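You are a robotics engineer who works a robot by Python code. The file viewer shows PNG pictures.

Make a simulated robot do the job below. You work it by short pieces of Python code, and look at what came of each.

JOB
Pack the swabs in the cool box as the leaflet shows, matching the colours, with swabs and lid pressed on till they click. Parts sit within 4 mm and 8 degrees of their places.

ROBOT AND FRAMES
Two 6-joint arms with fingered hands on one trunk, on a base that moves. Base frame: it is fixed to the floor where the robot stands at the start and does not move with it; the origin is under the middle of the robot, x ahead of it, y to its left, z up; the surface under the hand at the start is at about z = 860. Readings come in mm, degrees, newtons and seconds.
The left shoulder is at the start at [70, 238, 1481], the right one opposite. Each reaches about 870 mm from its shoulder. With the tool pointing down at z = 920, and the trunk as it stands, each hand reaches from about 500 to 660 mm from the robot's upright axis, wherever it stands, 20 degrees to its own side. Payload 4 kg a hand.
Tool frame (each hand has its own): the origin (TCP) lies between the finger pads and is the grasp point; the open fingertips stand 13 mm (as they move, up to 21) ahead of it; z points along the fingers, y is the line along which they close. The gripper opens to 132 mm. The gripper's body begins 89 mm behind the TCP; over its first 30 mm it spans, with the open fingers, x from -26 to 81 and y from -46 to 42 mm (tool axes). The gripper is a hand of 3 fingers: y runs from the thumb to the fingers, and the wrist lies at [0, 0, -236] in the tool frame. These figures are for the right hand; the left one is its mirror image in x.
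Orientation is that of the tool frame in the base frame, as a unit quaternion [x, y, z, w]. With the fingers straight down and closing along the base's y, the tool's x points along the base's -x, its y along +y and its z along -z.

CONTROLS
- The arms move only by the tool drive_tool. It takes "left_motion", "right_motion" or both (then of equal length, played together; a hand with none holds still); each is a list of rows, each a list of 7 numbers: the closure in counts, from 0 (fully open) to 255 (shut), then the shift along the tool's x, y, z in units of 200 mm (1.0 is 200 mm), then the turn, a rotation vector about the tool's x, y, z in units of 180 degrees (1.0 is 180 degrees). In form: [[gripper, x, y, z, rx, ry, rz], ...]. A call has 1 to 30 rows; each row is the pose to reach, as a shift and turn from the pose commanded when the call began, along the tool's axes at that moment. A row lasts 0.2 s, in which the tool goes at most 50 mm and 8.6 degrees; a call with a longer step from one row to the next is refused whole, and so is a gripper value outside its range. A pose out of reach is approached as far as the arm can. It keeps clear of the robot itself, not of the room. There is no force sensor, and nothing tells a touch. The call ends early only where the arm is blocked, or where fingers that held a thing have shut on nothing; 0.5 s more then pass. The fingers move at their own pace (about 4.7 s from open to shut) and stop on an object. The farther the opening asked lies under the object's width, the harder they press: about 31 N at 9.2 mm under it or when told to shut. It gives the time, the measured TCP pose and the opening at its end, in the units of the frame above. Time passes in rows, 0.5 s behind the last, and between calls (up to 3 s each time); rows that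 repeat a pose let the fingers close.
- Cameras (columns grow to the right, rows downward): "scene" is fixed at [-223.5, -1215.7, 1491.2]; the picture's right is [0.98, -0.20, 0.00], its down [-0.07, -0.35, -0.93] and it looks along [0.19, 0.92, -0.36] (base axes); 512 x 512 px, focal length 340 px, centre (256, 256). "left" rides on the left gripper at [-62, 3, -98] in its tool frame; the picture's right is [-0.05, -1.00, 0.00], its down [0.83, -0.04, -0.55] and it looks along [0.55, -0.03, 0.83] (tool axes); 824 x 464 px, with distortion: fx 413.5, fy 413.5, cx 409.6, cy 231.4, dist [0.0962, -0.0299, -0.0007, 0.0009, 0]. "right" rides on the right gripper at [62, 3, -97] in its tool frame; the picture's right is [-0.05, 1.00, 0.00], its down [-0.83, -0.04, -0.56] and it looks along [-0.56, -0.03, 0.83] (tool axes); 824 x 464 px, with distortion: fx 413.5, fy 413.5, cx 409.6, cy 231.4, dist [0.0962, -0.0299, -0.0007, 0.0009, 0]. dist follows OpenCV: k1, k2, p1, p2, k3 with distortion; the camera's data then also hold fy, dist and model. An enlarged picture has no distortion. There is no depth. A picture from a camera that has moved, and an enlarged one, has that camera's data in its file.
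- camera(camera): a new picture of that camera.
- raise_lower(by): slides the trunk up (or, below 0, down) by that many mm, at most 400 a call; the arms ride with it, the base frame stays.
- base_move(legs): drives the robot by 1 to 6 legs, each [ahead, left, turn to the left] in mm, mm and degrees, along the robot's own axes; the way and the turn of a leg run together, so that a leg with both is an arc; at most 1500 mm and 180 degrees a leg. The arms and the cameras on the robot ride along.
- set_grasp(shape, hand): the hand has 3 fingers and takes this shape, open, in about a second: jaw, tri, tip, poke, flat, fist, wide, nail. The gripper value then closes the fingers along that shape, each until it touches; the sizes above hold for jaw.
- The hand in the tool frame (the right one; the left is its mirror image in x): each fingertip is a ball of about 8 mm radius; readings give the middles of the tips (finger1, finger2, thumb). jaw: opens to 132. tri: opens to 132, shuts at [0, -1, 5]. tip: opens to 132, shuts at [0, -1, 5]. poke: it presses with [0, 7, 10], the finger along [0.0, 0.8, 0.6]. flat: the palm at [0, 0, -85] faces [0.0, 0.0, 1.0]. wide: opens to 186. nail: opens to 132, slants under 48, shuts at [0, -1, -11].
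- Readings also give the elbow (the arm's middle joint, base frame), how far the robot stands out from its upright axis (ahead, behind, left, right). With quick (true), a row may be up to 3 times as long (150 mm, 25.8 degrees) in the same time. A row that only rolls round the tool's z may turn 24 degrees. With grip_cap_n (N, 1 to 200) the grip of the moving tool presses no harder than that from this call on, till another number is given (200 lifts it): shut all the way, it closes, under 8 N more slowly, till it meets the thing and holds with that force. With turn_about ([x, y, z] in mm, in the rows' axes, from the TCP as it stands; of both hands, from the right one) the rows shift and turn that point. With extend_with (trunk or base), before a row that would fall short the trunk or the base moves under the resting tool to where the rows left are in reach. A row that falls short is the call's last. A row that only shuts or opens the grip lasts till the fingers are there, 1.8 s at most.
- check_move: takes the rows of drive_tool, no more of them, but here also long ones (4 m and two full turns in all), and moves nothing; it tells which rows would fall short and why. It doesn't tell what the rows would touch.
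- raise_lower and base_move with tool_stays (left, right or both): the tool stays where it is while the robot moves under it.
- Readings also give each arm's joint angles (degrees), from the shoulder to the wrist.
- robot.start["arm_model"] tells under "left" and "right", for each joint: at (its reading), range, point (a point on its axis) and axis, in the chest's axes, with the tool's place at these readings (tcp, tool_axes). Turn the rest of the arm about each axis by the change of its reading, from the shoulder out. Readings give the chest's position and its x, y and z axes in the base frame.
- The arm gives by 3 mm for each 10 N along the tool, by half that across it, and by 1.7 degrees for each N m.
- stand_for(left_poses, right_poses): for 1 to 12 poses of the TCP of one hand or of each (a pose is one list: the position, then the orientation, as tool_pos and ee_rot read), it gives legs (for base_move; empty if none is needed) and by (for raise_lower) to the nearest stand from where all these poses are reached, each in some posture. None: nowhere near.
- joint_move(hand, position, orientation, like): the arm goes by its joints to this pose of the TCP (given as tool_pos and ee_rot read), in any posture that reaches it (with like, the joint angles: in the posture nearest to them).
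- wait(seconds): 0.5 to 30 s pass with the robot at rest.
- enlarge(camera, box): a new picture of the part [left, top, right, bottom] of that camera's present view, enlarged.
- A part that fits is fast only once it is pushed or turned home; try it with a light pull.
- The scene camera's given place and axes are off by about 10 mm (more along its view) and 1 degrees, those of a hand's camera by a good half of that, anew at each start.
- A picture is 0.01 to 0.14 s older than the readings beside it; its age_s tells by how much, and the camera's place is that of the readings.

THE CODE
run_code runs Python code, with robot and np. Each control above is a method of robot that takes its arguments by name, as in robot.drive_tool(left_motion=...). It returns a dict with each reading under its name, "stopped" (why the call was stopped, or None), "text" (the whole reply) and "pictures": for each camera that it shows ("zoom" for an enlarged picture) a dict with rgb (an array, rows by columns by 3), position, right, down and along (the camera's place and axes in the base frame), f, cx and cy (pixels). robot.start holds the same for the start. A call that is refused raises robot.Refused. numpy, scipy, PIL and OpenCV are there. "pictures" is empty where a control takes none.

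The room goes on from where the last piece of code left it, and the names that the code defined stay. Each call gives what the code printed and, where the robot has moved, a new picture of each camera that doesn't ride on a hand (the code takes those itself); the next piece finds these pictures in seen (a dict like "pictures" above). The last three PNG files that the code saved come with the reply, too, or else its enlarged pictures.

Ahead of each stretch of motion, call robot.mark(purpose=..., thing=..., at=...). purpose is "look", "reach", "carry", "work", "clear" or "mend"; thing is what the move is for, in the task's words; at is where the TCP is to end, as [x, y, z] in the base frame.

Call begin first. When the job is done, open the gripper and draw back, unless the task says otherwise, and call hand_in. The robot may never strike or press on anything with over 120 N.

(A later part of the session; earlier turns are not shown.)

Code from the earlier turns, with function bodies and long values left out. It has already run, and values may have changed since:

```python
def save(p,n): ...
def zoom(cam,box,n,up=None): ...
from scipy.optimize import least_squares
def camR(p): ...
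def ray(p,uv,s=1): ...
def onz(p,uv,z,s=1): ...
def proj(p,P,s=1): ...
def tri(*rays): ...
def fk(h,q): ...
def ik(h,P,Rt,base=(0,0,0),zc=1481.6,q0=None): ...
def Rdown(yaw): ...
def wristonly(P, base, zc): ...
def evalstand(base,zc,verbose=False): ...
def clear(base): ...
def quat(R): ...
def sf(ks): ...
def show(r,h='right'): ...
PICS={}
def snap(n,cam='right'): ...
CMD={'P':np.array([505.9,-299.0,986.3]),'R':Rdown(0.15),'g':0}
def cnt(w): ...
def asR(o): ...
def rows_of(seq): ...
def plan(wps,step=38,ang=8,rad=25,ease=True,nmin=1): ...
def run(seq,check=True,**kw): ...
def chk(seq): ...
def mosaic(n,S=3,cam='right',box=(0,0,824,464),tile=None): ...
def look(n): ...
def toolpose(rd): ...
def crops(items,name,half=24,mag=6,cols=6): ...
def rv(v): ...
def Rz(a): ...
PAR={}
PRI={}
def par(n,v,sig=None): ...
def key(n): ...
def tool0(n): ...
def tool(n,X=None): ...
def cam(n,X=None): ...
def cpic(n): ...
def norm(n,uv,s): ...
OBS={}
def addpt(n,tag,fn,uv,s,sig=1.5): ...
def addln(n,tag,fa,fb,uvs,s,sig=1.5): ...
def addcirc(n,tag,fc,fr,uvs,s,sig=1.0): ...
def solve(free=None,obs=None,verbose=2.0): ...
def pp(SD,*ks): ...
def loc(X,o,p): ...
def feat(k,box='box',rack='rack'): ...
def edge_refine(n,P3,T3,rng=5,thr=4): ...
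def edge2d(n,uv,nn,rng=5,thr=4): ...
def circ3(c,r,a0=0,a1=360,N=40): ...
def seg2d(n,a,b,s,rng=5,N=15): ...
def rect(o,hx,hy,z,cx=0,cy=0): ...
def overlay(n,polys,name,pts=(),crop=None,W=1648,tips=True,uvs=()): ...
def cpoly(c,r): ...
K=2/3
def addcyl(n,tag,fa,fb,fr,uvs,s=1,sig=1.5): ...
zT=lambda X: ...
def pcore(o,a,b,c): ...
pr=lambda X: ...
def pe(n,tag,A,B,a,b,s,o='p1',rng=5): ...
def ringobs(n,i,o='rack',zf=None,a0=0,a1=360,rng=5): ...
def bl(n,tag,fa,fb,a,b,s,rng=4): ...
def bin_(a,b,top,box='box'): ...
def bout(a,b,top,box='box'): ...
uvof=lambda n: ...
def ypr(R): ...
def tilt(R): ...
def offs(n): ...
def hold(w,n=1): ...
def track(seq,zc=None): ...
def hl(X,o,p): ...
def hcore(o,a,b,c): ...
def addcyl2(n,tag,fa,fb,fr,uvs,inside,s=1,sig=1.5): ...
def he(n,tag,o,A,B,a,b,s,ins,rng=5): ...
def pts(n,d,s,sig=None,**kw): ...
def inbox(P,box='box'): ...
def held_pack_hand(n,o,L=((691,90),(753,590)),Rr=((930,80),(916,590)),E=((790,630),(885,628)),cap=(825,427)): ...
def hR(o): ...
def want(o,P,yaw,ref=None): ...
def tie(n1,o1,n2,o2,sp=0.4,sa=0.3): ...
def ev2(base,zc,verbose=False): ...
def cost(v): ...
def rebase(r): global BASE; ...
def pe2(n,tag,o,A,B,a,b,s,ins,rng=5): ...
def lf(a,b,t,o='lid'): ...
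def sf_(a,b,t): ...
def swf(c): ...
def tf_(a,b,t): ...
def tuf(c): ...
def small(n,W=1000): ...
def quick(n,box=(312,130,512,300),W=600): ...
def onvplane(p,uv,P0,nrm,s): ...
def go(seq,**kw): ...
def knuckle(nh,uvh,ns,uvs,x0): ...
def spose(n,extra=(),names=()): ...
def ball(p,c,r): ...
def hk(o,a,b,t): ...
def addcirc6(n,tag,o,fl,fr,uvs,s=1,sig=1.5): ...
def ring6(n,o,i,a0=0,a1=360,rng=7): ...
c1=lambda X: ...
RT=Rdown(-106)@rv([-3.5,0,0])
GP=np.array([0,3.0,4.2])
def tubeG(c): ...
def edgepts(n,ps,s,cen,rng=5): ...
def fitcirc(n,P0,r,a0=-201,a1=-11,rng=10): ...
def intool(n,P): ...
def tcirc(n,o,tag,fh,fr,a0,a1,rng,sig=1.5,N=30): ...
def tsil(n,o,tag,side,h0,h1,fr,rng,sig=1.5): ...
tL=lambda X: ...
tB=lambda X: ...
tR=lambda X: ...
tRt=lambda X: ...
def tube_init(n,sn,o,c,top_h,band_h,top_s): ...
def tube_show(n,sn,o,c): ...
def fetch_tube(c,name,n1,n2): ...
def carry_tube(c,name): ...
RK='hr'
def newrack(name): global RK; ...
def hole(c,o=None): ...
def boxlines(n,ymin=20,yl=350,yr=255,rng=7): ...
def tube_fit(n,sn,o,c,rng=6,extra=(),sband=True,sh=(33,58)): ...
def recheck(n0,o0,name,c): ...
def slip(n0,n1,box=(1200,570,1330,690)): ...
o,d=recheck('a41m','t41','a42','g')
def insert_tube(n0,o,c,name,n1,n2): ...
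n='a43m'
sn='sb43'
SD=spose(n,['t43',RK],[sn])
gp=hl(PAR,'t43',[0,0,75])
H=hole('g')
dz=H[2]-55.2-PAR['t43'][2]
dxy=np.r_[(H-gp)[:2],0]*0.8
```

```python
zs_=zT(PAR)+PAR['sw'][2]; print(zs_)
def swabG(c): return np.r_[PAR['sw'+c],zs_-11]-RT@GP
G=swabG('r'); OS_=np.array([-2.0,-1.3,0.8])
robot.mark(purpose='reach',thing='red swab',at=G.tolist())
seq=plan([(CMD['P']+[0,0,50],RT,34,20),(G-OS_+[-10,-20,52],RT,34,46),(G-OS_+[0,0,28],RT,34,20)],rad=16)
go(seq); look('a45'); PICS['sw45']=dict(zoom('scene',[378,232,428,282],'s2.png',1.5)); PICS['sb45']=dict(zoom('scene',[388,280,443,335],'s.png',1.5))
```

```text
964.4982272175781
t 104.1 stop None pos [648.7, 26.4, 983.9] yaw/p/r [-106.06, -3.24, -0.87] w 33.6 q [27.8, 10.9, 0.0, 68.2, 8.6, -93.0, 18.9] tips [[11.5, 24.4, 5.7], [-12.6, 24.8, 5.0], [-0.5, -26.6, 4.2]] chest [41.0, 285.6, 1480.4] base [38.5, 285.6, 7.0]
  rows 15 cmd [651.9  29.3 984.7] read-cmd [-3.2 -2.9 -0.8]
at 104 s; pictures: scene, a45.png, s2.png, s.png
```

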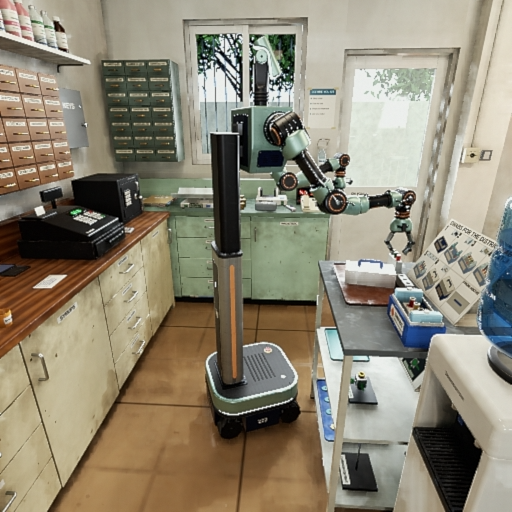

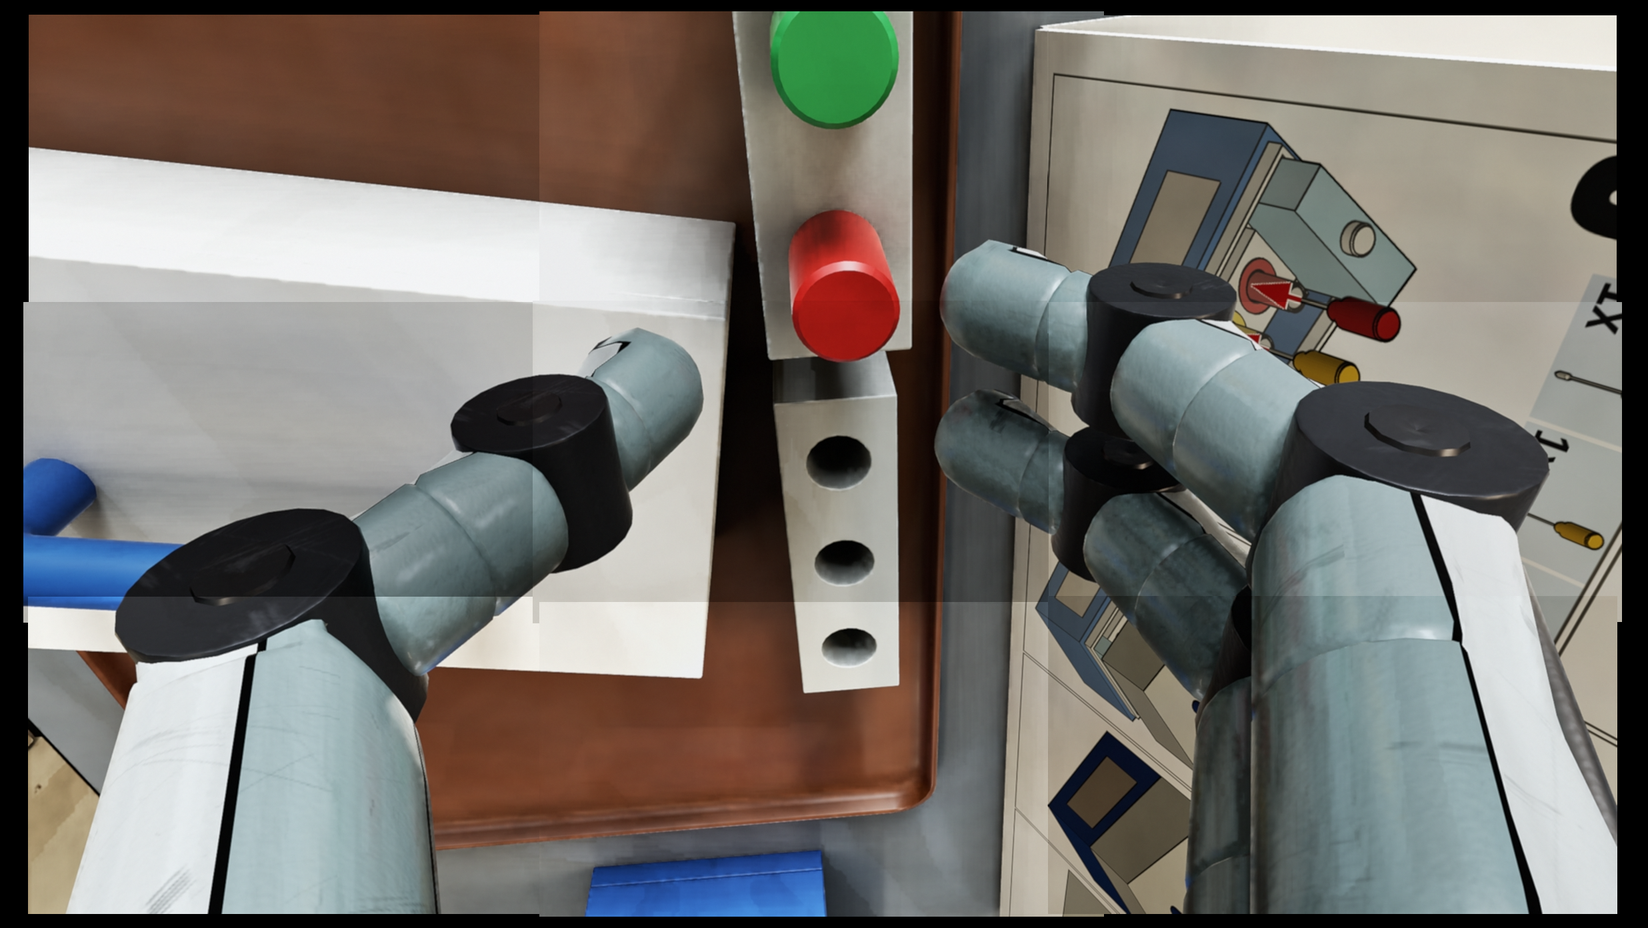

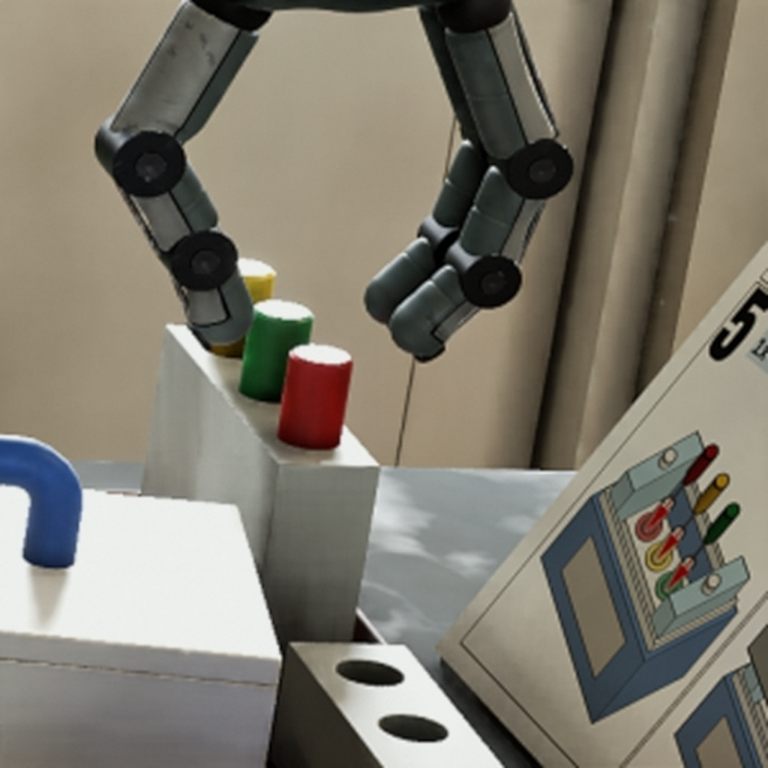

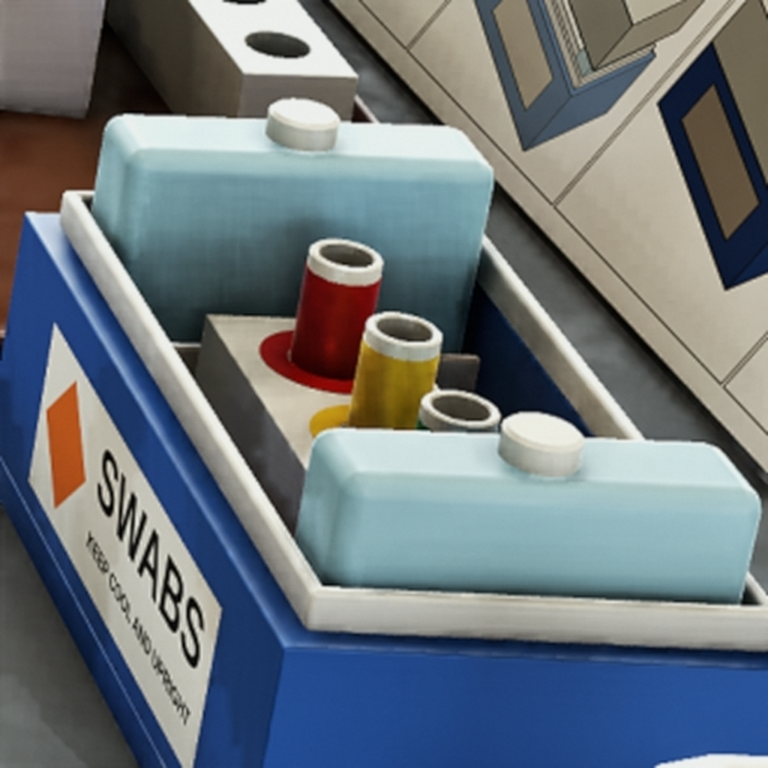

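```python
n='a45m'
pts(n,{'bo-+':(593,867),'bo++':(822,851),'r2':(1069,869),'pc':(1048,804)},K,sig=2)
for k,uv in {(-1,-1,1):(803,693),(1,-1,1):(899,685),(-1,1,1):(774,403),(1,1,1):(896,396)}.items(): addpt(n,'ts'+str(k),tf_(*k),uv,K,2)
for k,uv in {(-1,-1,1):(769,360),(1,-1,1):(912,349)}.items(): addpt(n,'ss'+str(k),sf_(*k),uv,K,2)
for k,uv in {(1,1,0):(736,223),(1,-1,1):(702,679),(1,1,1):(727,321)}.items(): addpt(n,'lid'+str(k),lf(*k),uv,K,2)
spose(n); PAR['sw'][1]=8.9
for c,cen in (('r',(846,313)),('g',(835,64))):
    Pc=onz(cpic(n),cen,zs_,K); u=edge_refine(n,*circ3(Pc-[0,0,1],8.9,-106-95,-106+95),rng=7); addcirc(n,'sw'+c,(lambda c:lambda X:swf(c)(X)-[0,0,1])(c),lambda X:X['sw'][1],u,1,1.5)
SD=solve(free=['pose_a45','pose_a9','sw','swr','swg','swy','ss','sd','lid','ld'],obs=[k for k in OBS if k[0] in ('a45m','a9m','stubes','sp9','a15m','a12m','a24m')],verbose=3); pp(SD,'sw','swr','swg','swy','sd','lid','ld','pose_a45')
zs_=zT(PAR)+PAR['sw'][2]; GP=np.array([-0.3,3.0,4.2]); RS=PAR['sw'][1]
o,_=offs('a45'); G=swabG('r')
go(plan([(G-o+[0,0,16],RT,30,12),(G-o,RT,28,8)],rad=4)); look('a46'); small('a46',824)
Pc,e,m=fitcirc('a46m',np.r_[PAR['swr'],zs_-1],RS,rng=14); d=intool('a46m',Pc-[0,0,10]); print(Pc,e,m,d)
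```

```text
rms 0.89
rms 0.33
sw [35.95, 8.41, 101.15] +- [0.53, 0.08, 0.3]
swr [653.44, 27.58] +- [0.23, 0.28]
swg [662.88, 62.14] +- [0.25, 0.28]
swy [672.63, 96.87] +- [0.46, 0.38]
sd [14.01, 55.41, 75.26] +- [0.22, 0.24, 0.32]
lid [514.02, 11.88, -25.94] +- [0.26, 0.19, 0.13]
ld [99.51, 54.45, 61.31] +- [0.28, 0.14, 0.23]
pose_a45 [-1.26, -1.17, 0.32, -0.04, 0.0, 0.03] +- [0.23, 0.31, 0.4, 0.07, 0.07, 0.06]
t 105.2 stop None pos [654.3, 29.0, 956.6] yaw/p/r [-106.13, -3.14, -0.94] w 26.4 q [29.4, 9.8, 0.0, 61.1, 7.5, -87.5, 18.3] tips [[13.0, 22.0, 6.1], [-11.7, 22.2, 5.2], [-0.5, -23.1, 3.8]] chest [41.0, 285.6, 1480.4] base [38.5, 285.6, 7.0]
  rows 4 cmd [655.6  32.9 958.2] read-cmd [-1.3 -3.9 -1.6]
[654.5  28.8 963.4] 0.05 10 [-0.3  0.7  3. ]
at 105 s; pictures: scene, a46.png
```

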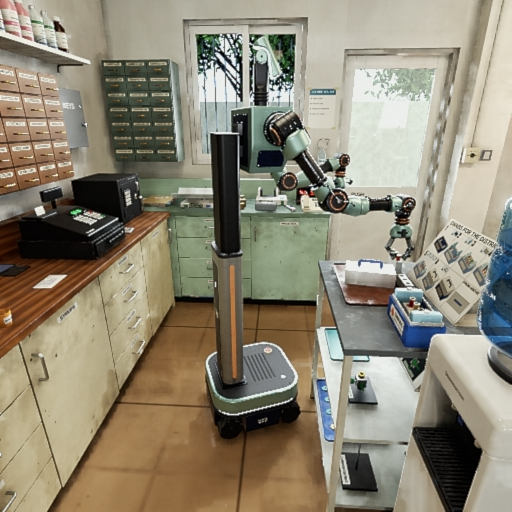

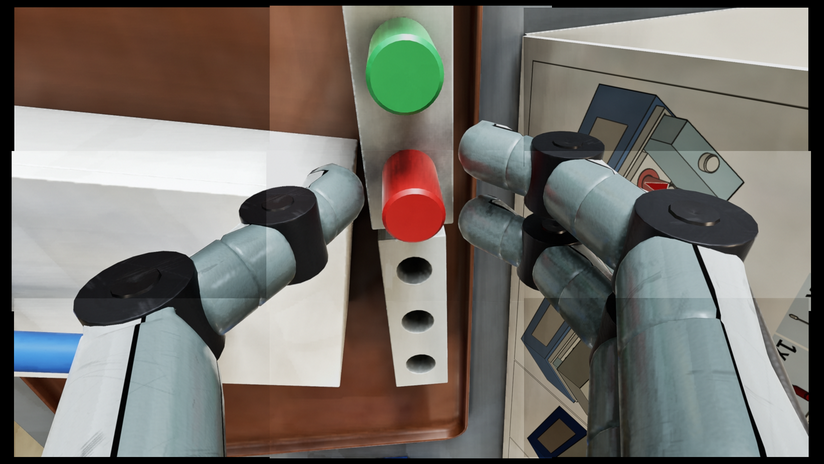

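```python
def fitcirc2(n,P0,r,a0=-201,a1=-11,rng=14):
    P=np.array(P0,float); c=cpic(n)
    for rg in (rng,10,6,4):
        u=edge_refine(n,*circ3(P,r,a0,a1),rng=rg); Q=np.array([onz(c,q,P[2]) for q in u])
        s=least_squares(lambda v:np.r_[np.linalg.norm(Q[:,:2]-v[:2],axis=1)-v[2],(v[2]-r)*0.3],np.r_[P[:2],r],loss='soft_l1',f_scale=0.1); P[:2]=s.x[:2]; r=s.x[2]
    return P,round(r,2),round(float(np.median(np.abs(s.fun))),2),len(u)
n='a46m'; Pc,rr,e,m=fitcirc2(n,onz(cpic(n),(827,430),zs_-1,K),8.5); d=intool(n,Pc-[0,0,10]); print(Pc,rr,e,m,d); assert m>30
sh=(d-GP)*0.9; sh[2]=0; assert np.linalg.norm(sh)<3.5
P1=CMD['P']+CMD['R']@sh
run([(P1,CMD['R'],cnt(21)),(P1,CMD['R'],cnt(0))],grip_cap_n=12); look('a47'); small('a47',824); PICS['sw47']=dict(zoom('scene',[378,232,428,282],'s2.png',1.5))
```

```text
[654.8  28.9 963.4] 8.38 0.03 40 [-0.1  1.   3. ]
t 107.2 stop None pos [652.7, 30.2, 958.3] yaw/p/r [-106.12, -3.32, -0.8] w 7.1 q [28.9, 9.7, 0.0, 61.9, 7.5, -87.8, 18.5] tips [[12.1, 6.9, 5.0], [-11.8, 11.8, 5.0], [-0.4, -12.4, 3.9]] chest [41.0, 285.7, 1480.4] base [38.5, 285.6, 7.0]
  rows 2 cmd [653.8  33.6 958.1] read-cmd [-1.1 -3.4  0.2]
at 107 s; pictures: scene, a47.png, s2.png
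```

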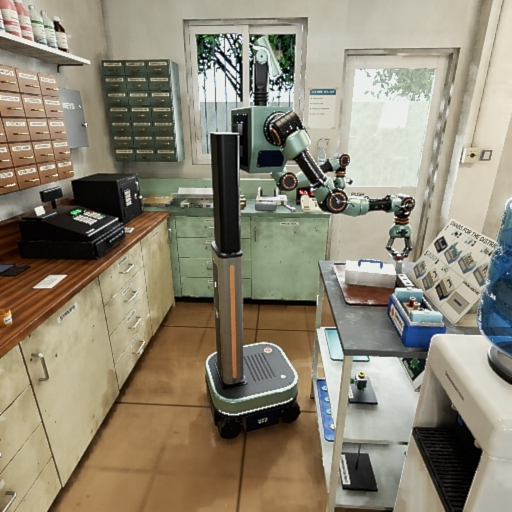

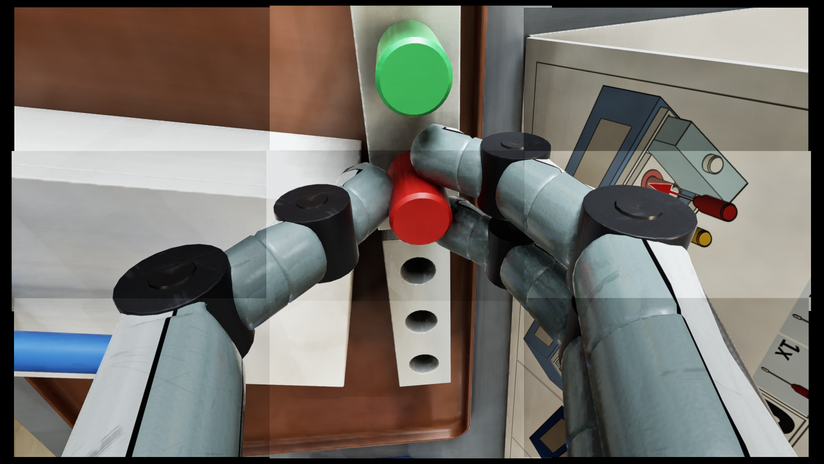

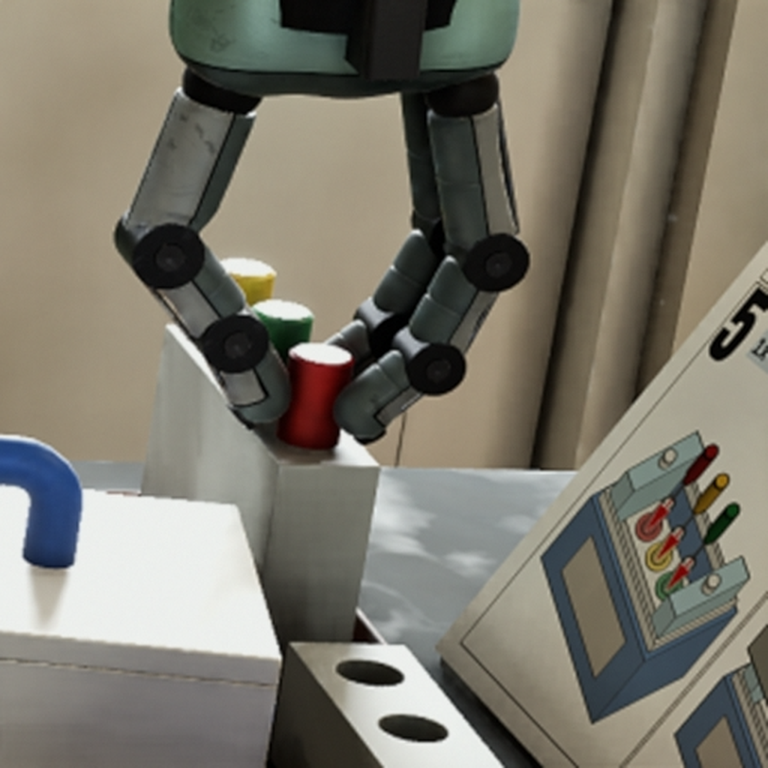

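```python
robot.mark(purpose='carry',thing='red swab',at=(hole('r')+[-3,1,49]).tolist())
go(plan([(CMD['P']+[0,0,14],RT,None,8),(CMD['P']+[0,0,84],RT,None,20)],rad=2)); look('a48'); PICS['sw48']=dict(zoom('scene',[375,220,425,270],'s2.png',2))
```

```text
t 108.9 stop None pos [651.6, 29.3, 1043.2] yaw/p/r [-106.12, -3.32, -0.8] w 7.5 q [29.7, 11.4, 0.0, 75.8, 9.1, -102.3, 19.9] tips [[12.1, 6.9, 5.0], [-11.8, 11.8, 5.0], [-0.4, -12.4, 3.9]] chest [41.0, 285.8, 1480.4] base [38.5, 285.6, 7.0]
  rows 7 cmd [ 653.8   33.6 1042.1] read-cmd [-2.2 -4.3  1.1]
at 109 s; pictures: scene, a48.png, s2.png
```

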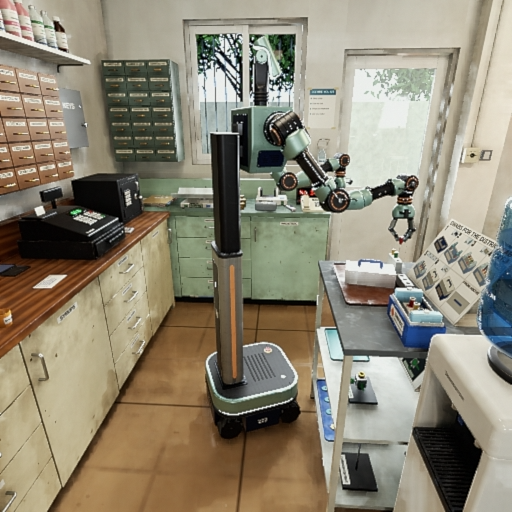

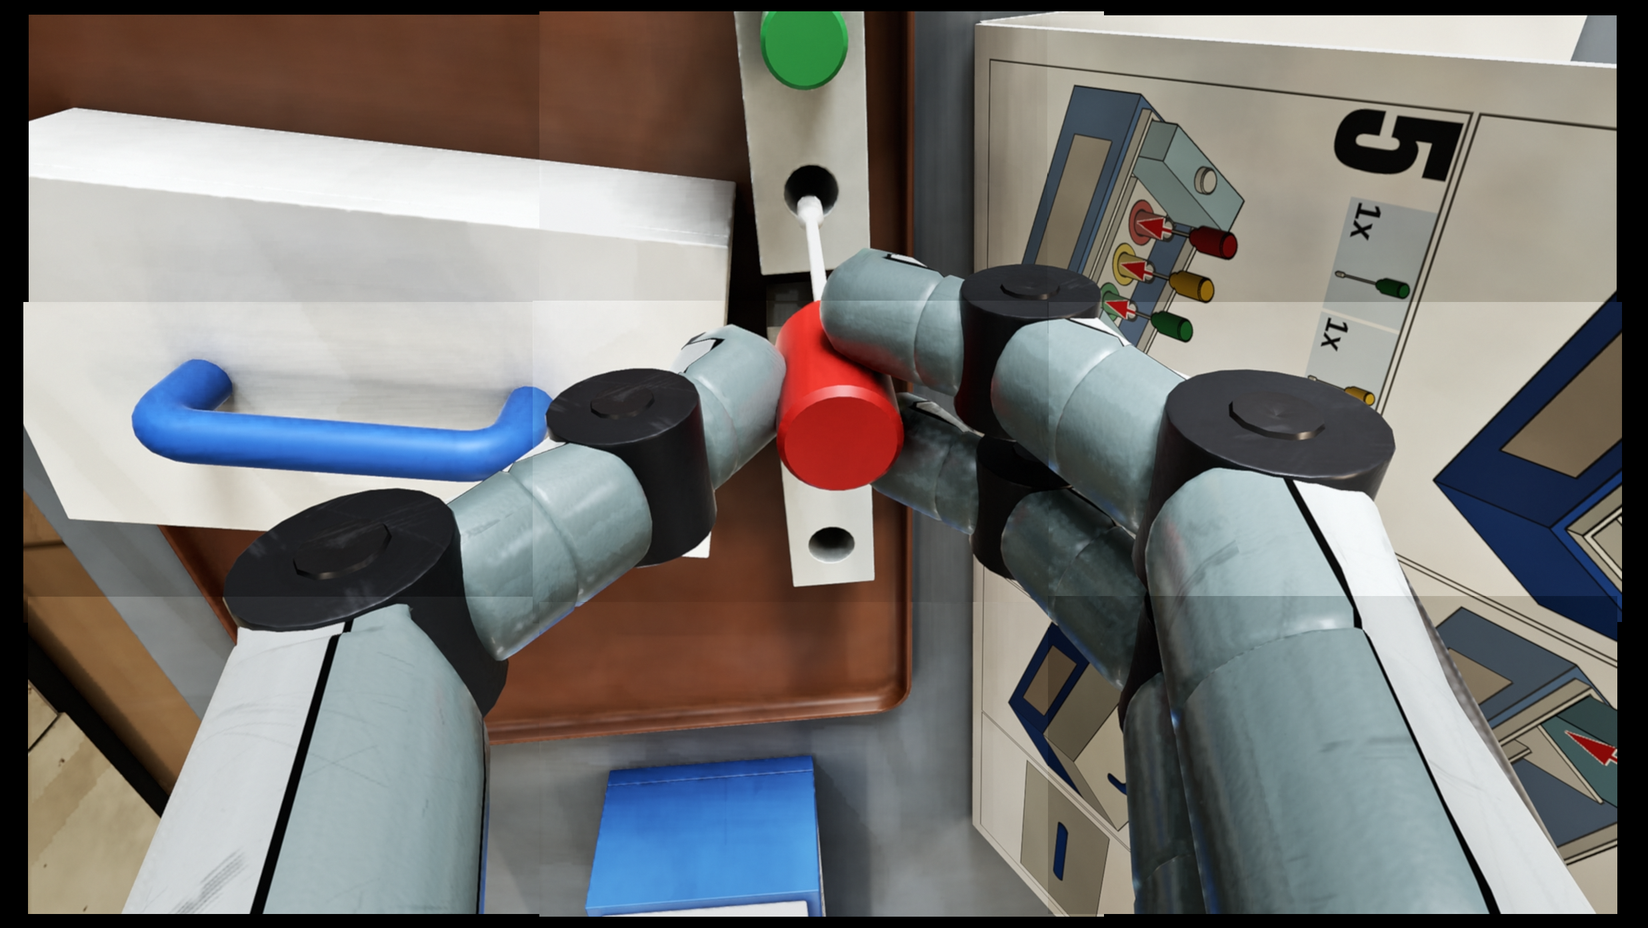

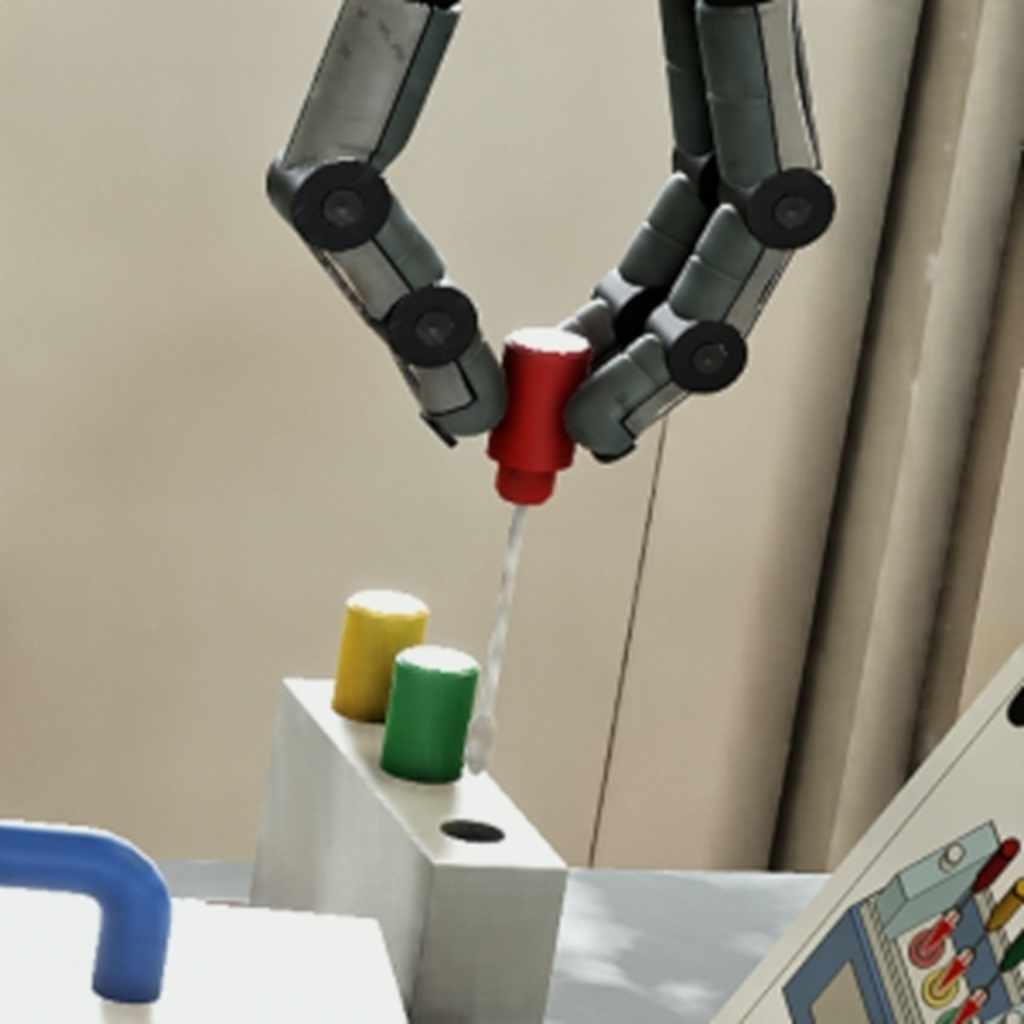

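```python
par('sl',[25.9,67.5,8.4,8.0],[0.5,4,0.05,2])   # cap height, depth of the bud's end ball centre, cap radius, plug length
sH=lambda X:X['sl'][0]; sR=lambda X:X['sl'][2]
def swab_obs(n,sn,o,tip_h,top_s,tip_s,under_s=None):
    P,R=tool(n); par(o,np.r_[P+R@GP-[0,0,15],0,0,0],[20,20,5,5,5,0.01])
    if tip_h is not None: addpt(n,'tip',lambda X:hl(X,o,[0,0,-X['sl'][1]]),tip_h,K,1.5)
    addpt(sn,'top',lambda X:hl(X,o,[0,0,sH(X)]),top_s,2,2)
    if tip_s is not None: addpt(sn,'tip',lambda X:hl(X,o,[0,0,-X['sl'][1]]),tip_s,2,2)
def swab_edges(n,sn,o,rng):
    tcirc(n,o,'top',lambda X:sH(X)-1,sR,-106-95,-106+80,rng)
n='a48m'; sn='sw48'
for k,uv in {(-1,-1,1):(794,586),(1,-1,1):(874,580)}.items(): addpt(n,'ts'+str(k),tf_(*k),uv,K,2)
for k,uv in {(1,1,0):(736,182),(-1,1,0):(74,108),(-1,-1,1):(69,518),(1,-1,1):(709,557)}.items(): addpt(n,'lid'+str(k),lf(*k),uv,K,2)
addpt(n,'ss',sf_(-1,-1,1),(761,275),K,2); pts(n,{'bo-+':(610,770),'bo++':(813,756),'lc':(972,822),'r2':(1026,762)},K,sig=2)
swab_obs(n,sn,'w48',(810,208),(549,341),(478,760)); addpt(n,'i_top',lambda X:hl(X,'w48',[0,0,sH(X)]),(839,440),K,2)
spose(n,['w48','sl'],[sn]); swab_edges(n,sn,'w48',6); del OBS[(n,'i_top')]; SD=spose(n,['w48','sl'],[sn]); pp(SD,'w48','sl','pose_a48')
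print('under cap in tool',intool(n,PAR['w48'][:3]),'tip',intool(n,hl(PAR,'w48',[0,0,-PAR['sl'][1]-2.7])))
pl=[np.array([hl(PAR,'w48',p) for p in cpoly(np.array([0,0,h]),r_)]) for h,r_ in ((25.9,8.4),(0,8.4),(-8,5.7))]
overlay(sn,pl,'o1.png',crop=(200,150,330,400),W=520,pts=[hl(PAR,'w48',[0,0,-PAR['sl'][1]])])
```

```text
rms 0.55
rms 0.53
w48 [652.77, 27.31, 1022.8, 1.5, -0.58, -0.0] +- [0.26, 0.33, 0.6, 0.28, 0.21, 0.01]
sl [25.91, 68.52, 8.37, 8.0] +- [0.49, 0.72, 0.05, 2.0]
pose_a48 [-0.92, -0.46, -0.21, -0.03, 0.01, 0.07] +- [0.27, 0.3, 0.35, 0.06, 0.07, 0.06]
under cap in tool [-1.7  1.4 19.7] tip [ 0.1 -2.6 90.8]
at 109 s; pictures: o1.png
```

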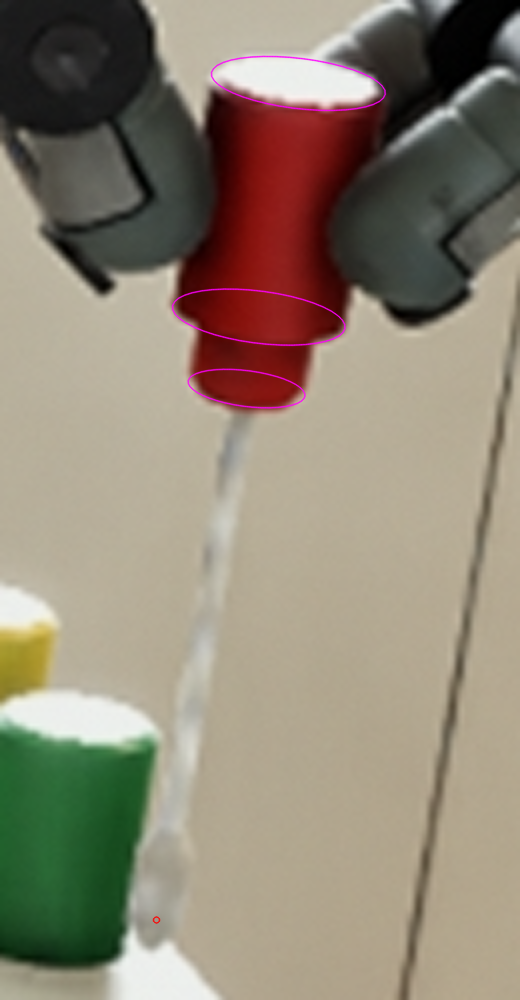

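```python
ZM=957.8; MOUTH={c:np.r_[hole(c)[:2],ZM] for c in 'ryg'}
def carry_swab(o,n,c):
    dz=offs(n)[0]-np.array([-2.8,-1.8,0.2])
    T,RT_=want(o,MOUTH[c]+[0,0,71.5+6]+dz,0); P0=CMD['P']
    yb_=inbox(MOUTH[c])[1]
    seq=plan([(P0+[-8,-22,14],RT_,None,25),(loc(PAR,'box',[36,110,1069]),RT_,None,44),(loc(PAR,'box',[20 if c=='r' else 22,50,1067]),RT_,None,30),(T+[0,0,4],RT_,None,24),(T,RT_,None,10)],rad=14)
    return go(seq)
carry_swab('w48','a48m','r'); look('a49'); PICS['sb49']=dict(zoom('scene',[388,254,443,309],'s.png',2))
```

```text
t 112.5 stop None pos [480.6, -324.3, 1055.1] yaw/p/r [-106.0, -3.03, -2.31] w 8.0 q [-23.0, 81.2, 0.0, 78.5, 83.9, -62.5, 11.5] tips [[11.9, 9.1, 4.3], [-11.8, 11.8, 5.0], [-0.4, -12.4, 3.9]] chest [40.4, 283.4, 1481.7] base [38.5, 285.6, 7.0]
  rows 13 cmd [ 481.5 -322.7 1054.5] read-cmd [-0.9 -1.6  0.6]
at 113 s; pictures: scene, a49.png, s.png
```

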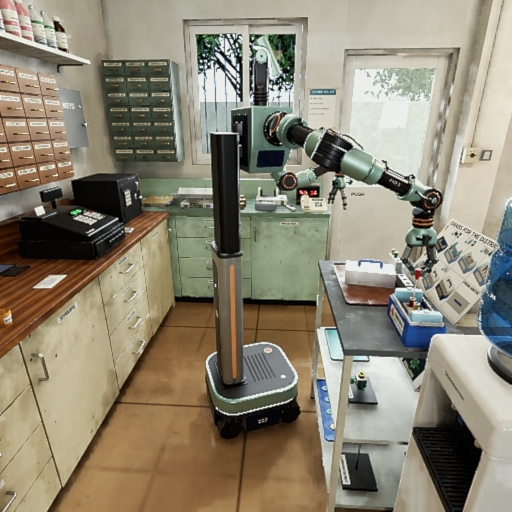

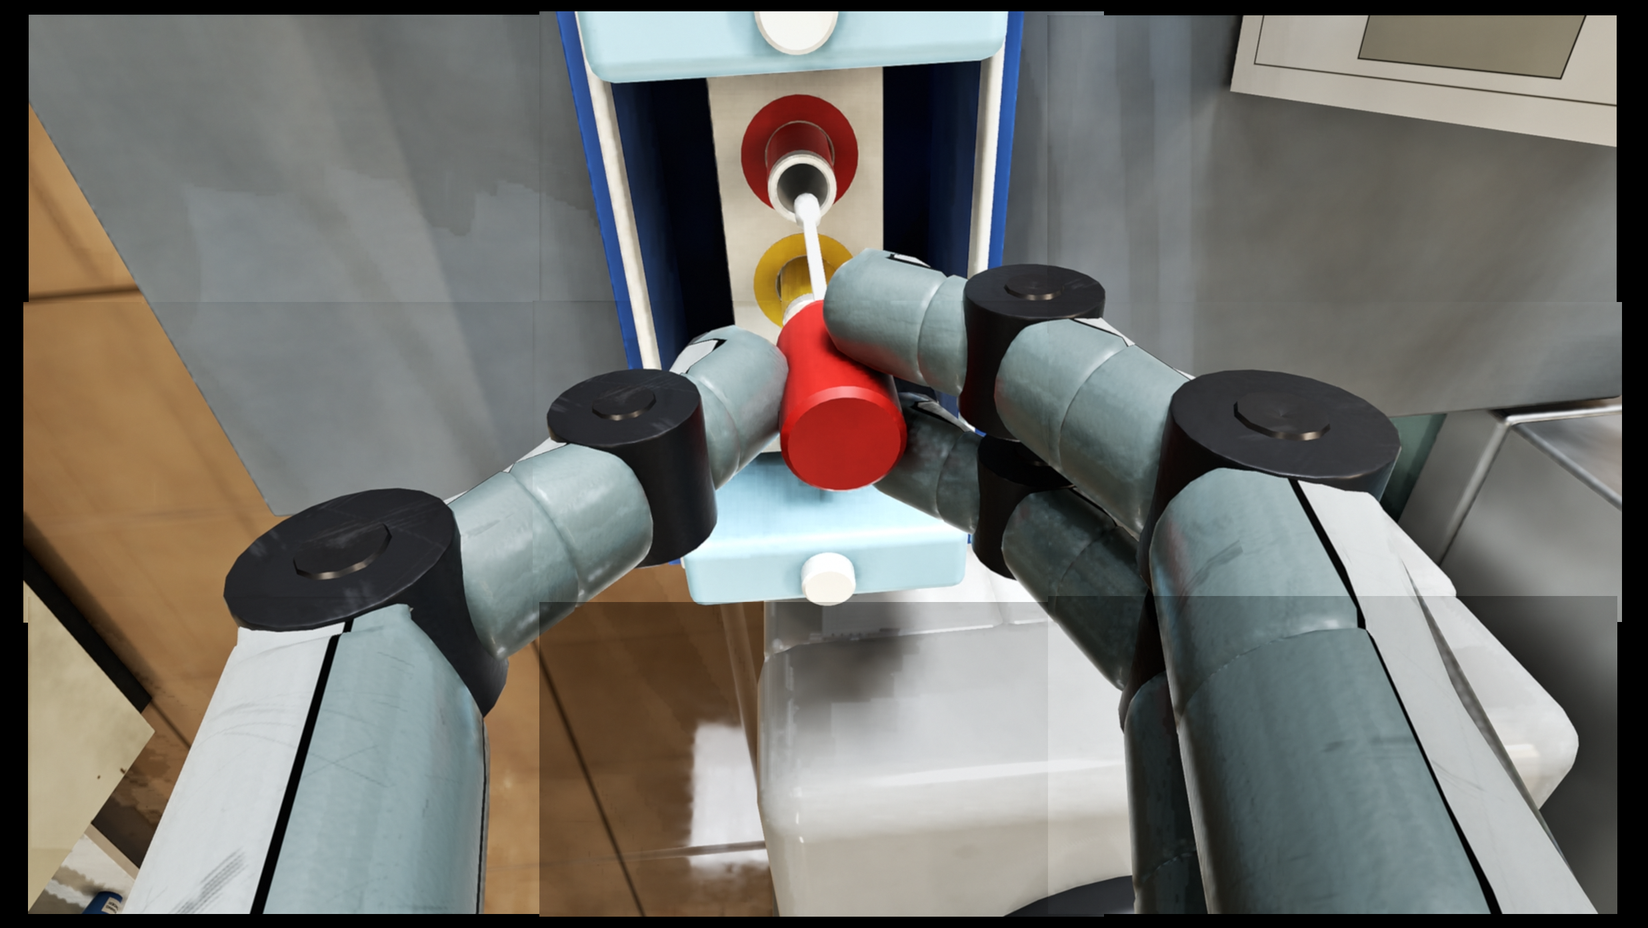

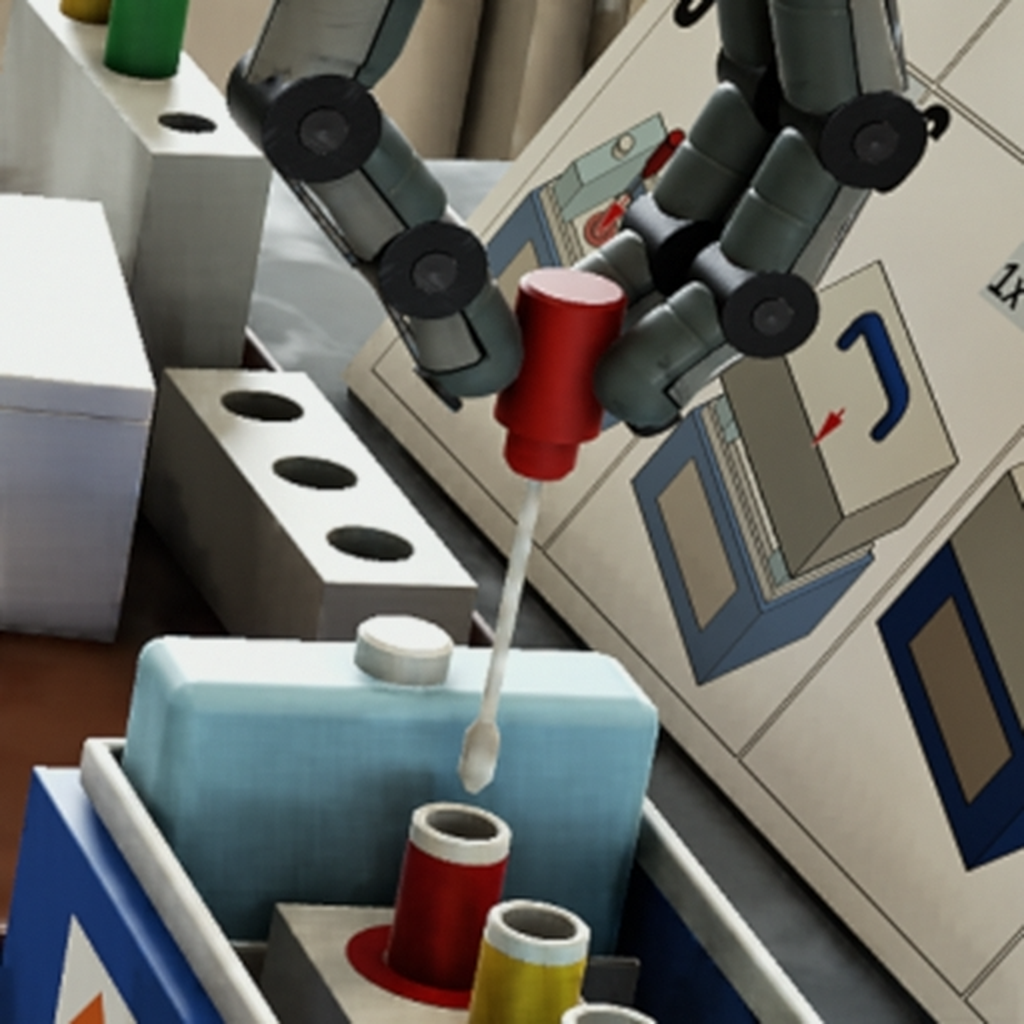

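```python
PRI['sl']=(PAR['sl'].copy(),np.array([.2,.4,.03,1]))
def mouth_obs(n,sn,m,c,uv_h,uv_s):
    par(m,MOUTH[c].copy(),[3,3,0.4])
    if uv_h is not None: addpt(n,'mouth',lambda X:X[m],uv_h,K,1.5)
    if uv_s is not None: addpt(sn,'mouth',lambda X:X[m],uv_s,2,1.5)
def swab_hover(n,sn,o,m,c,tip_h,top_h,mouth_h,top_s,tip_s,mouth_s):
    boxlines(n,rng=10); swab_obs(n,sn,o,tip_h,top_s,tip_s); addpt(n,'i_top',lambda X:hl(X,o,[0,0,sH(X)]),top_h,K,2); mouth_obs(n,sn,m,c,mouth_h,mouth_s)
    spose(n,[o,m],[sn]); boxlines(n); swab_edges(n,sn,o,6); del OBS[(n,'i_top')]; SD=spose(n,[o,m],[sn]); pp(SD,o,m,'pose_'+key(n))
    print('tip-mouth',hl(PAR,o,[0,0,-71.5])-PAR[m],'cap-mouth',PAR[o][:3]-PAR[m]); MOUTH[c]=PAR[m].copy()
n='a49m'; pts(n,{'lc':(1230,91),'fc':(1254,64),'r1':(1358,58),'r2':(1562,79),'tc':(273,515)},K,sig=2); addpt(n,'cap1',c1,(829,586),K,2)
swab_hover(n,'sb49','w49','m49','r',(807,206),(842,441),(802.5,187),(572,286),(476,777),(461,823))
M=MOUTH['r']; assert np.linalg.norm((hl(PAR,'w49',[0,0,-71.5])-M)[:2])<4
go(plan([(*want('w49',M+[0,0,71.5+1],0),None,6),(*want('w49',M+[0,0,12],0),None,14)],rad=2)); look('a50'); PICS['sb50']=dict(zoom('scene',[396,278,426,308],'s.png',2))
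```

```text
rms 18.84
  big ('a49m', 'r2') 232.2
rms 17.55
  big ('a49m', 'r2') 232.1
w49 [481.32, -327.07, 1035.6, 0.37, 0.29, -0.0] +- [0.2, 0.29, 0.27, 0.24, 0.2, 0.01]
m49 [480.75, -325.36, 957.2] +- [0.29, 0.34, 0.3]
pose_a49 [-0.61, -0.25, 0.01, -0.03, 0.09, 0.05] +- [0.2, 0.29, 0.26, 0.07, 0.07, 0.07]
tip-mouth [ 0.2 -1.3  6.9] cap-mouth [ 0.6 -1.7 78.4]
t 114.9 stop None pos [478.6, -324.1, 989.0] yaw/p/r [-106.1, -3.05, -2.73] w 8.0 q [-8.9, 62.8, 0.0, 70.1, 64.8, -68.9, 5.2] tips [[11.9, 9.1, 4.3], [-11.8, 11.8, 5.0], [-0.4, -12.4, 3.9]] chest [40.4, 283.4, 1481.7] base [38.5, 285.6, 7.0]
  rows 7 cmd [ 480.8 -320.9  988.1] read-cmd [-2.2 -3.2  0.9]
at 115 s; pictures: scene, a50.png, s.png
```

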